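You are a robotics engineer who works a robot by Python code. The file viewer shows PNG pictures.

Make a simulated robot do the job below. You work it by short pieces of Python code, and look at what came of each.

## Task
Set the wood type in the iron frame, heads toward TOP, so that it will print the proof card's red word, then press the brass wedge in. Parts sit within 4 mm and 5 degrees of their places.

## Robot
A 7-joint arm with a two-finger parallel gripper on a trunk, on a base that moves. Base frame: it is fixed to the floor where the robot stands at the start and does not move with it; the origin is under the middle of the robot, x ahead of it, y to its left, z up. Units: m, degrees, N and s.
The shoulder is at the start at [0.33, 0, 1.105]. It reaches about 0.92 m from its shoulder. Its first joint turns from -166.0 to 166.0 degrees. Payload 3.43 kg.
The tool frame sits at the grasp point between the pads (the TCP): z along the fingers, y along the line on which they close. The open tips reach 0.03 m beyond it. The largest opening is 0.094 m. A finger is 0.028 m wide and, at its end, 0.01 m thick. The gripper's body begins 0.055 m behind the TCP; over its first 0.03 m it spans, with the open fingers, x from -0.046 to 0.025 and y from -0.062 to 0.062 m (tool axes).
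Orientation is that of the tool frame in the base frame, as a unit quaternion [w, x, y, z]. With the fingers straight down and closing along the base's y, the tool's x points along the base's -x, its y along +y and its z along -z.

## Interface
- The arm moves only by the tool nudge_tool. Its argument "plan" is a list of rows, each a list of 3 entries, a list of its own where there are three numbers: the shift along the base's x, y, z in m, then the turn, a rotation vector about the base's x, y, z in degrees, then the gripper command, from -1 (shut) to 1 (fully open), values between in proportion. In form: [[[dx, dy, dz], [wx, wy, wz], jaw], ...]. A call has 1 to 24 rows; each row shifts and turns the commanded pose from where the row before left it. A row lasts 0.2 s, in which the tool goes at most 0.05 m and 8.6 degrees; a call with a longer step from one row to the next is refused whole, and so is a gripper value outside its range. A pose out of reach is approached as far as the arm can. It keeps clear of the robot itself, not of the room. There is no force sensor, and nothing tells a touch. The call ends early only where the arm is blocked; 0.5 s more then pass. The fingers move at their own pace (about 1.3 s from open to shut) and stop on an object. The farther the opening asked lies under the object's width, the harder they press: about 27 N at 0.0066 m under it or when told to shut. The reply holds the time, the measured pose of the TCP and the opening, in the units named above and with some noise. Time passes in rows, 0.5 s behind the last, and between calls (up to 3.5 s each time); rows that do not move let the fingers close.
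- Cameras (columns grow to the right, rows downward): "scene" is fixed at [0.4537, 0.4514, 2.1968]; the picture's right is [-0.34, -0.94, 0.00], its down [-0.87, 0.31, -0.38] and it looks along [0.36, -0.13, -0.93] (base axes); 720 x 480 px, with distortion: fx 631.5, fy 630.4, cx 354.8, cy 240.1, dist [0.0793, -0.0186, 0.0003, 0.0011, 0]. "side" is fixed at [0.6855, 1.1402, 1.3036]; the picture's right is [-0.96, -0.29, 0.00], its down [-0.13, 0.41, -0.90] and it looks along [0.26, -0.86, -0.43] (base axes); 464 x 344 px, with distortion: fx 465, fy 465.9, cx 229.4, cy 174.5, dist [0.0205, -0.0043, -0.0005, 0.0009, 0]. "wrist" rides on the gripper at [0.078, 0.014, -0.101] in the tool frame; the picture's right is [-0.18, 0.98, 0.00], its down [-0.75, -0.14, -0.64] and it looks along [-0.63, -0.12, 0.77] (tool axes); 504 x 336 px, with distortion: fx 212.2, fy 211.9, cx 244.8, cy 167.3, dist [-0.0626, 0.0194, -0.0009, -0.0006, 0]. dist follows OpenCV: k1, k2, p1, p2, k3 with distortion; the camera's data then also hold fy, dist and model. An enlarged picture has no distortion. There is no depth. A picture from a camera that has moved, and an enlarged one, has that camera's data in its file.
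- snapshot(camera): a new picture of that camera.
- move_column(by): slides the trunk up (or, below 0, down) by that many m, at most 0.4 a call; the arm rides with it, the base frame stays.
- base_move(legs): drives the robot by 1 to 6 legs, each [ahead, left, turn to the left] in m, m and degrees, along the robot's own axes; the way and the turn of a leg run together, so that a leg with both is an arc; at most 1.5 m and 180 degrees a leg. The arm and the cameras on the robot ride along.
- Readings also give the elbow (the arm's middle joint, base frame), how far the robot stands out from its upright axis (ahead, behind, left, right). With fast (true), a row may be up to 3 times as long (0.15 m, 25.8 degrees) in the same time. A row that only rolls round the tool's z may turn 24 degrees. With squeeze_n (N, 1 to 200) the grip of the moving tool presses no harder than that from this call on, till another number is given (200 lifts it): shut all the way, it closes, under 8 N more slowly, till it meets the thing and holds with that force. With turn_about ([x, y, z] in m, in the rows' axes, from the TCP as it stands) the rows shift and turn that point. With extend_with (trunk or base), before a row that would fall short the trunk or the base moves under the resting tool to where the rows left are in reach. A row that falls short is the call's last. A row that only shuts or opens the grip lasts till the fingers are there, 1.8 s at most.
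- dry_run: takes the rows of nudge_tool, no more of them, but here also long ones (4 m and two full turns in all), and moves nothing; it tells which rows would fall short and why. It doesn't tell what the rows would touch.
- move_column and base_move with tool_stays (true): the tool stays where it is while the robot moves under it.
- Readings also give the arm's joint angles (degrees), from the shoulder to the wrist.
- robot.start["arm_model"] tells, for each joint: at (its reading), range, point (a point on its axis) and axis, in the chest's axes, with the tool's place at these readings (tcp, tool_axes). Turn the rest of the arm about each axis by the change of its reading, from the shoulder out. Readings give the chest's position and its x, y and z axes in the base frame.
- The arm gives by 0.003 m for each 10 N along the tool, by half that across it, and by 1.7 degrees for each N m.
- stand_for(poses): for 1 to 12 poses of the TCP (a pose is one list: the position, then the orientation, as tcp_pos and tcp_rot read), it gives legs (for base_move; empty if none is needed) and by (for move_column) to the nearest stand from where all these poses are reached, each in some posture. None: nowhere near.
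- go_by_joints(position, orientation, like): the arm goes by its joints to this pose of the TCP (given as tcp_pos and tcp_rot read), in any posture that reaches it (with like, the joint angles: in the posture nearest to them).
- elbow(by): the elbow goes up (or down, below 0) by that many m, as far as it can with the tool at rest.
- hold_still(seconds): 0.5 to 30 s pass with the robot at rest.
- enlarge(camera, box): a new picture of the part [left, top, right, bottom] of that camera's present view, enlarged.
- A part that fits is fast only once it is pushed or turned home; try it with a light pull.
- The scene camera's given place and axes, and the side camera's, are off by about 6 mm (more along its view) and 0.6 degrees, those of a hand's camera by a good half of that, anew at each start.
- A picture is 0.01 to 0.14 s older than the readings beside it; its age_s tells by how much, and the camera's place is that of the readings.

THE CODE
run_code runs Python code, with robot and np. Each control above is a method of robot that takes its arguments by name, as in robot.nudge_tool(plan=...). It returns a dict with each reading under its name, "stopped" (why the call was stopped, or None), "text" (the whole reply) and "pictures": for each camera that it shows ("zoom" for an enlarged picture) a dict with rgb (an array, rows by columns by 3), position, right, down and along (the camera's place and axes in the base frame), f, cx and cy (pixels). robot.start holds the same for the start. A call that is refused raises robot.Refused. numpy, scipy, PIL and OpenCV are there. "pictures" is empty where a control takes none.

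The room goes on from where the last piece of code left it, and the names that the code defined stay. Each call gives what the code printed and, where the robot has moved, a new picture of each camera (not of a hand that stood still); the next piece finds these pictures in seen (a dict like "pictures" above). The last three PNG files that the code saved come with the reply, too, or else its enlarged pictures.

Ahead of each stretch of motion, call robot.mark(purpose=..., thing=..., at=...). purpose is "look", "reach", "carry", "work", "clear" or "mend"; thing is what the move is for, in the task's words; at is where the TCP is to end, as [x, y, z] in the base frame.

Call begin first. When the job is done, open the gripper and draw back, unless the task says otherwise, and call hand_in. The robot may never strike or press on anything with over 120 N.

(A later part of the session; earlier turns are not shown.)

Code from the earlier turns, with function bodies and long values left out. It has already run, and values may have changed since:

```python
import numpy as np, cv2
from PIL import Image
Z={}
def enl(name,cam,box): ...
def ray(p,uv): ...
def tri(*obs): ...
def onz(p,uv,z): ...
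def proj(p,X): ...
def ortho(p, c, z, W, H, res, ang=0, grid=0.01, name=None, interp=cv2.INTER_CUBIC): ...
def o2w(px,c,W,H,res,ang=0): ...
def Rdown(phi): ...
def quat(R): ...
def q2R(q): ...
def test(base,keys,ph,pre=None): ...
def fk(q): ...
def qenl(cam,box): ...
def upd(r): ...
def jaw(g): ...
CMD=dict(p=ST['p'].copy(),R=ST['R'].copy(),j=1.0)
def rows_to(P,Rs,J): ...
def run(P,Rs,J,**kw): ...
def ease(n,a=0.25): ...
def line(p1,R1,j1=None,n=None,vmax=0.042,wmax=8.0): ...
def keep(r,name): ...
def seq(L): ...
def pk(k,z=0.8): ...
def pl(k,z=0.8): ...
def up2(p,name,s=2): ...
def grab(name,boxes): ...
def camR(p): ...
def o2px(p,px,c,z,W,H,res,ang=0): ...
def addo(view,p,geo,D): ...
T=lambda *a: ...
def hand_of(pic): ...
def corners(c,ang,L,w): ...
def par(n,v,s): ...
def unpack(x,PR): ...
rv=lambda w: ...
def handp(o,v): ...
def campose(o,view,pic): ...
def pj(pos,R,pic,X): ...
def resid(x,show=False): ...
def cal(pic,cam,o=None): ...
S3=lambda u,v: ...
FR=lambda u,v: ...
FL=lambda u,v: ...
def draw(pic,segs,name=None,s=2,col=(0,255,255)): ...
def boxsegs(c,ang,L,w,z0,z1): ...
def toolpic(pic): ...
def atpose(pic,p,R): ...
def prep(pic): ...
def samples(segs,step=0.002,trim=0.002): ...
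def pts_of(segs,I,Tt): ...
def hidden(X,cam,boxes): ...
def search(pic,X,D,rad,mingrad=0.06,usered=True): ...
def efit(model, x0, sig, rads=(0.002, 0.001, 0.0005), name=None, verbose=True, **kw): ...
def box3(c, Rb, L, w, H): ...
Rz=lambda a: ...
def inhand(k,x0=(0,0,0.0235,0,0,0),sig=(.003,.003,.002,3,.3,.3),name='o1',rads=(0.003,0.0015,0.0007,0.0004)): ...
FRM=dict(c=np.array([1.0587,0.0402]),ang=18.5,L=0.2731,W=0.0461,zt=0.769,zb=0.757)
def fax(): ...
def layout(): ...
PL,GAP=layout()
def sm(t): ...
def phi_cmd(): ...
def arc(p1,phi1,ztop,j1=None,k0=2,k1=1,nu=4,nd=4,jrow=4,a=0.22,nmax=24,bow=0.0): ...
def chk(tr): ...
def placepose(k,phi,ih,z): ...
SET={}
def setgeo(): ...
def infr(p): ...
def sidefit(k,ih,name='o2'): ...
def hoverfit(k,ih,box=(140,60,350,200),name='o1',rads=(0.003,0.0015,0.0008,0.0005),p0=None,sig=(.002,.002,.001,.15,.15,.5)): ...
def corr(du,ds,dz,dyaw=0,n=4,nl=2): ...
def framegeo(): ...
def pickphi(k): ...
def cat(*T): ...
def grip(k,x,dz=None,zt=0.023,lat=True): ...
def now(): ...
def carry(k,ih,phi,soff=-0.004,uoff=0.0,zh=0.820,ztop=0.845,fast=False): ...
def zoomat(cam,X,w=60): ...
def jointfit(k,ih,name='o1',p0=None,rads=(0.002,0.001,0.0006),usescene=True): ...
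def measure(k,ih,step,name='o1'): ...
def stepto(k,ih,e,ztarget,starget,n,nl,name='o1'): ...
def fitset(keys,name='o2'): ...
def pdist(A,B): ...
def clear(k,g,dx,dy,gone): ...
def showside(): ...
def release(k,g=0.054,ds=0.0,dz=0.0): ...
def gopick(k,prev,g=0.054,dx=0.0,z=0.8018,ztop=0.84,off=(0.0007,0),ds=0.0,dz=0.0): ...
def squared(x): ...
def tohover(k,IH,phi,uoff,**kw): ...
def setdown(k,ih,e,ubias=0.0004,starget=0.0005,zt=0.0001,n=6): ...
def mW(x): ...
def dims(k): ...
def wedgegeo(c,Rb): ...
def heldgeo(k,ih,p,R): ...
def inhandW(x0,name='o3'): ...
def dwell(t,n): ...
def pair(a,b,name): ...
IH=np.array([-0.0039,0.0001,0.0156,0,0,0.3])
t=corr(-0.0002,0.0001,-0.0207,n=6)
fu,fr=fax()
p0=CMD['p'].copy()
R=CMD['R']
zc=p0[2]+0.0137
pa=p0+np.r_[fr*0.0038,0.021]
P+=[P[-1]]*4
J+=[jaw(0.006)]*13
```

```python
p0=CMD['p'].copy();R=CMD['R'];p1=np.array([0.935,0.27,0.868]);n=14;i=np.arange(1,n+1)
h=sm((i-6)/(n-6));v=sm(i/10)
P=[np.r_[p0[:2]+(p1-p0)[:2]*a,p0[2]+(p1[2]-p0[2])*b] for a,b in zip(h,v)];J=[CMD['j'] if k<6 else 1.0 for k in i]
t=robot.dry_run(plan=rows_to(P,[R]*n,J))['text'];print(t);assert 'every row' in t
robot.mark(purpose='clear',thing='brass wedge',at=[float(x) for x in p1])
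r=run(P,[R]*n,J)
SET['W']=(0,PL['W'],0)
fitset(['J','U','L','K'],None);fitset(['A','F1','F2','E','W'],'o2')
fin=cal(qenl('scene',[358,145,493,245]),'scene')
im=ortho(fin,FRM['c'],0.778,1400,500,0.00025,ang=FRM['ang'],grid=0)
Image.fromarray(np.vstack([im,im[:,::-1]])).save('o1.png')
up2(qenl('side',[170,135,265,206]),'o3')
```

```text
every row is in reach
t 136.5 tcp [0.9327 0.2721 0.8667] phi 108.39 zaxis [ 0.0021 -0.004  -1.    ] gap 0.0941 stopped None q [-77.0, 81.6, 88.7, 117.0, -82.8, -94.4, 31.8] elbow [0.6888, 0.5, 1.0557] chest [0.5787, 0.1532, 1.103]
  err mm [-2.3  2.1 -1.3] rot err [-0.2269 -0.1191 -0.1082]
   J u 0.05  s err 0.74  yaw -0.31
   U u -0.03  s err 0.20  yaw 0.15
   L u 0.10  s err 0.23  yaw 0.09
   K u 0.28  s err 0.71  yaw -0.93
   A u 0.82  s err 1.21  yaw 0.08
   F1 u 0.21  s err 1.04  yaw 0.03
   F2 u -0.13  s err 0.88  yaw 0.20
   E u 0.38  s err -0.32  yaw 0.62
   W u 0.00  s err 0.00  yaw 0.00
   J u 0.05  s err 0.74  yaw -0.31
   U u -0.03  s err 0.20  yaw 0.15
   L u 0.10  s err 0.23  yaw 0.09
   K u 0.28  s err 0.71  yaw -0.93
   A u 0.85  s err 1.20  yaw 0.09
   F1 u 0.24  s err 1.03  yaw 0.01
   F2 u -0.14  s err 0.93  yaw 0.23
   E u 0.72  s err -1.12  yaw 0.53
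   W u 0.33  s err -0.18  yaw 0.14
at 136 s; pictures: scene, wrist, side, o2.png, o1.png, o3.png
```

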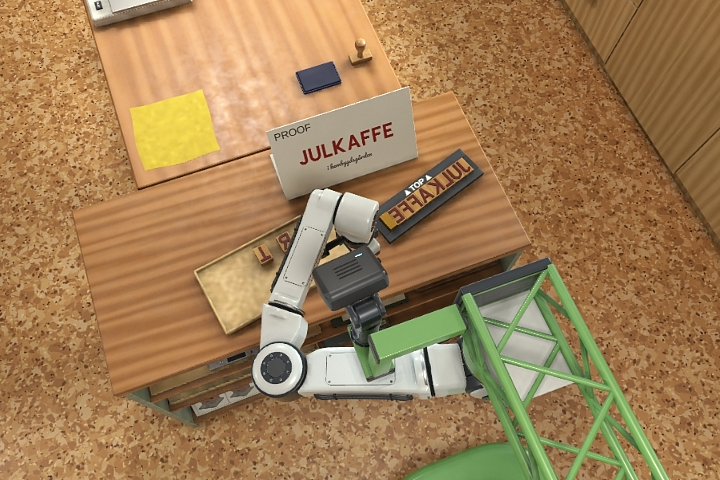

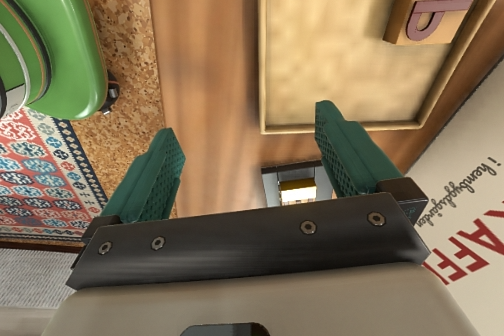

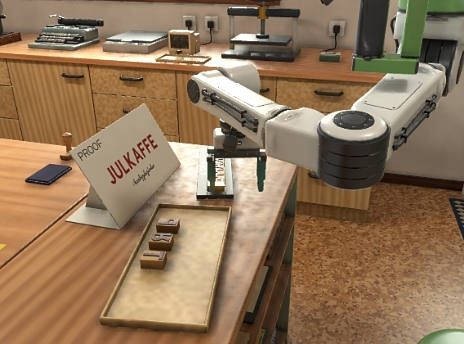

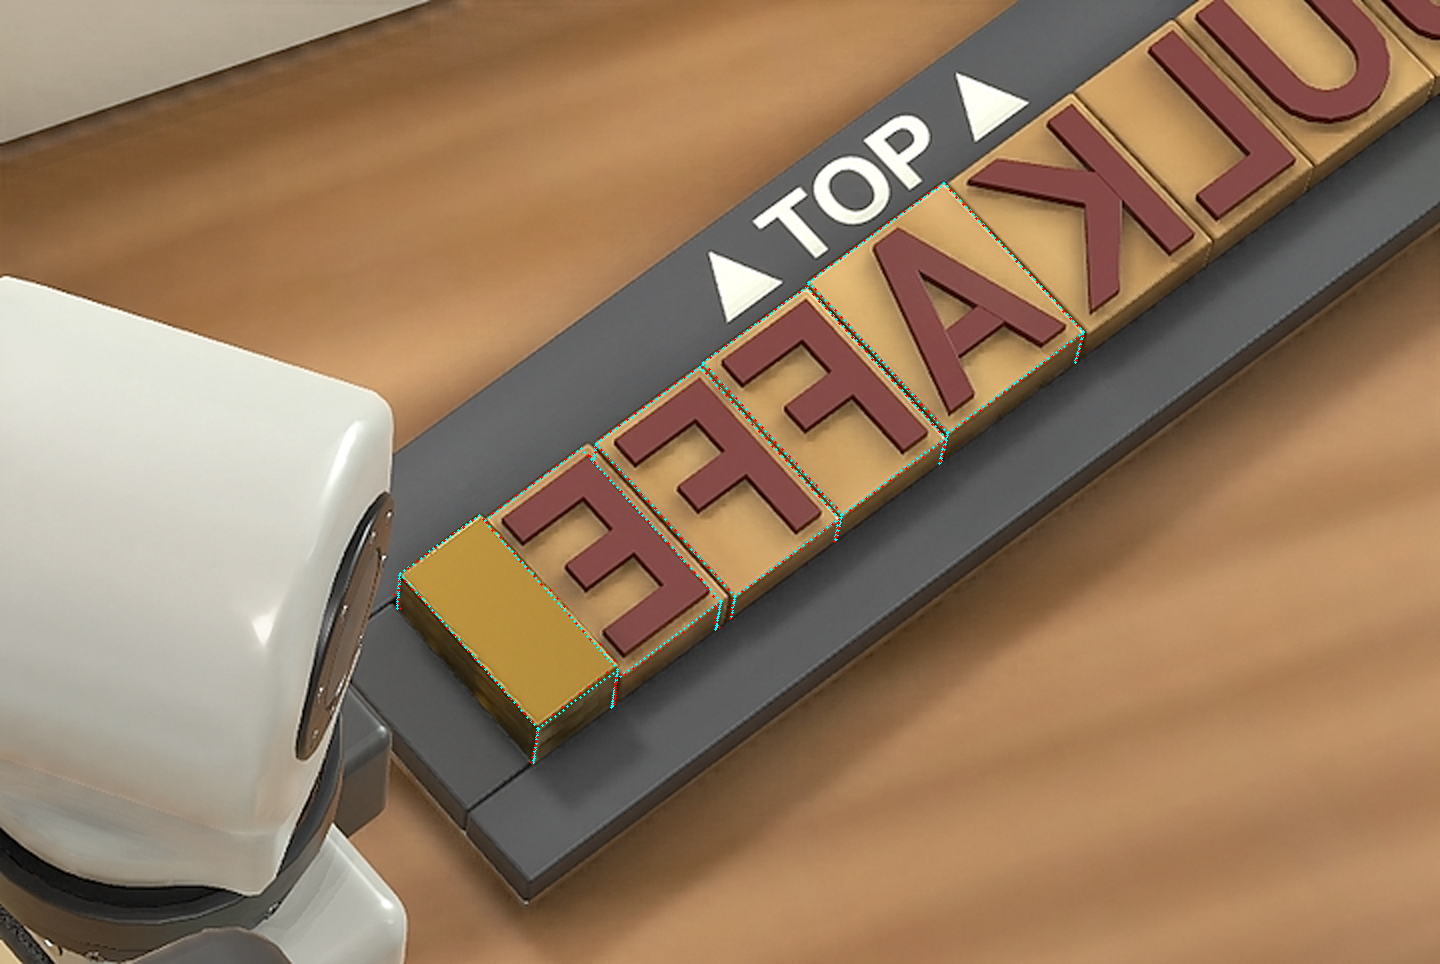

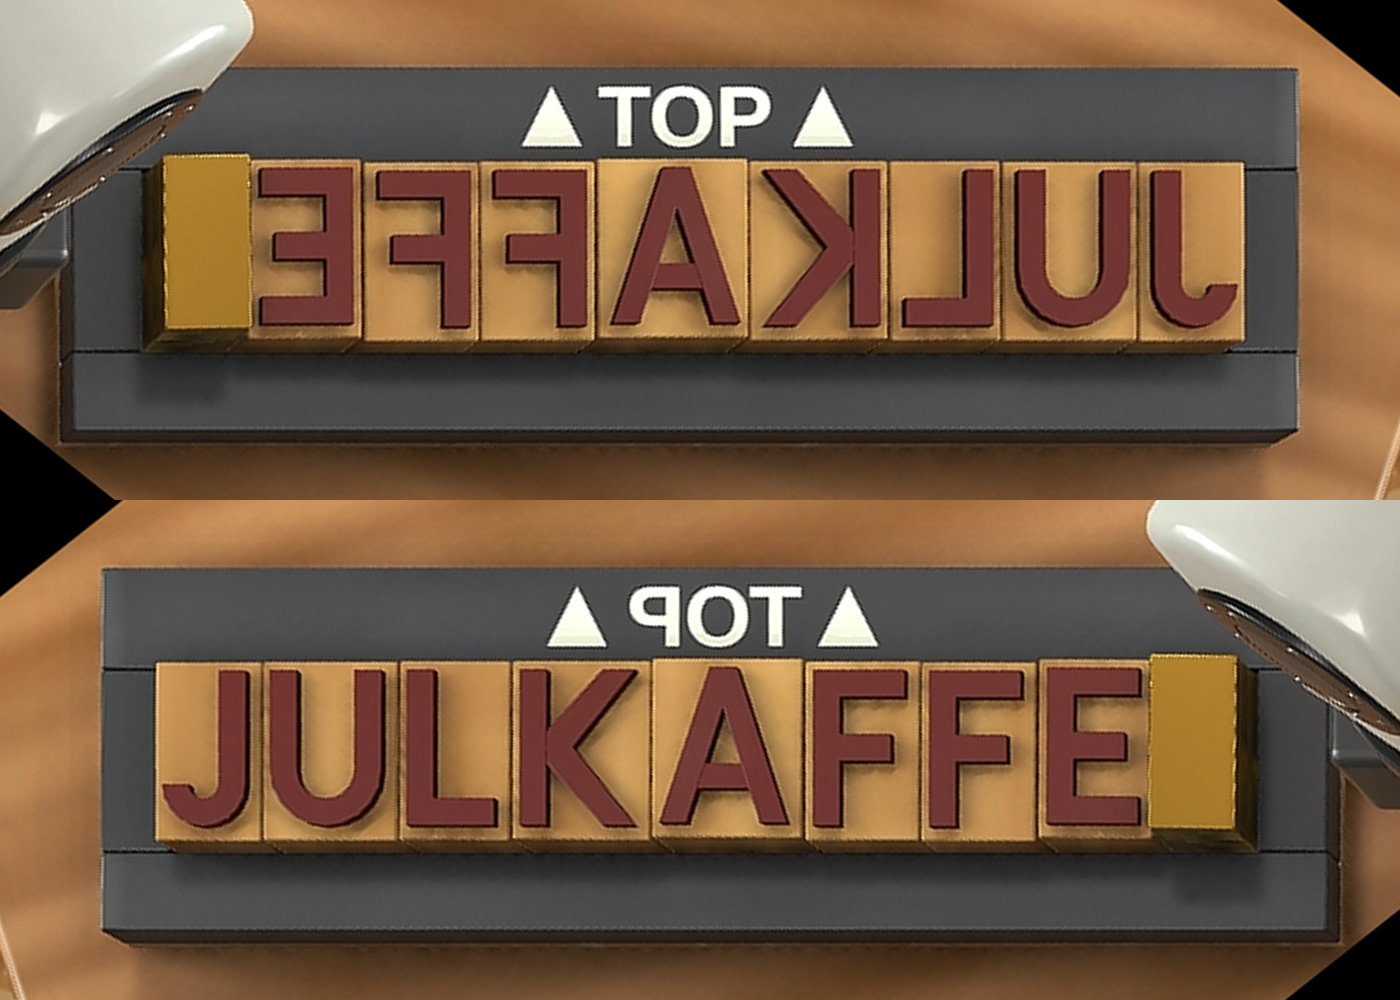

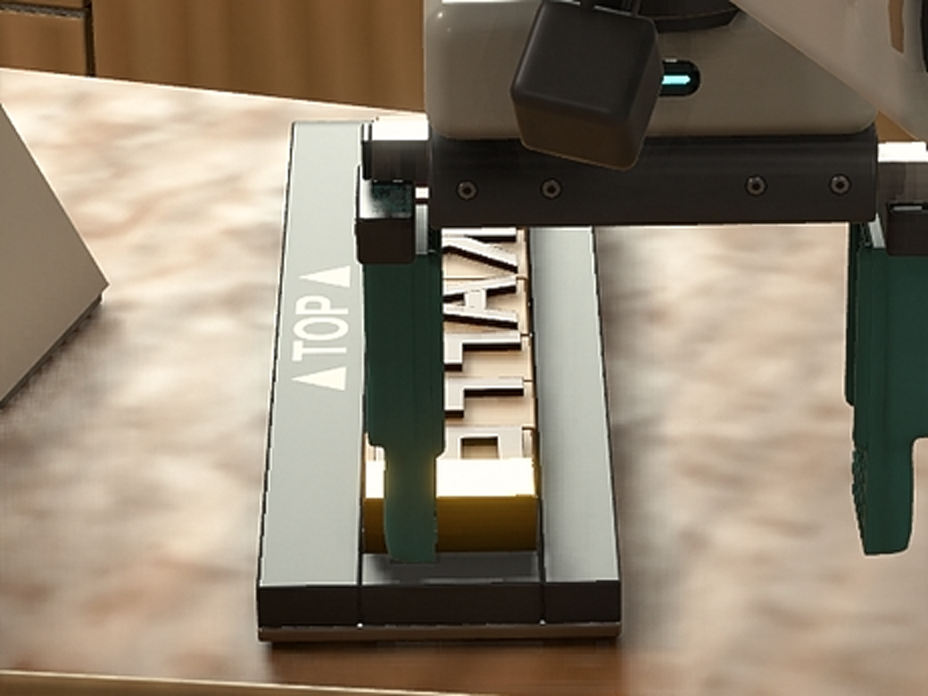

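Request:
hand_in()

```text
Handed in.
```

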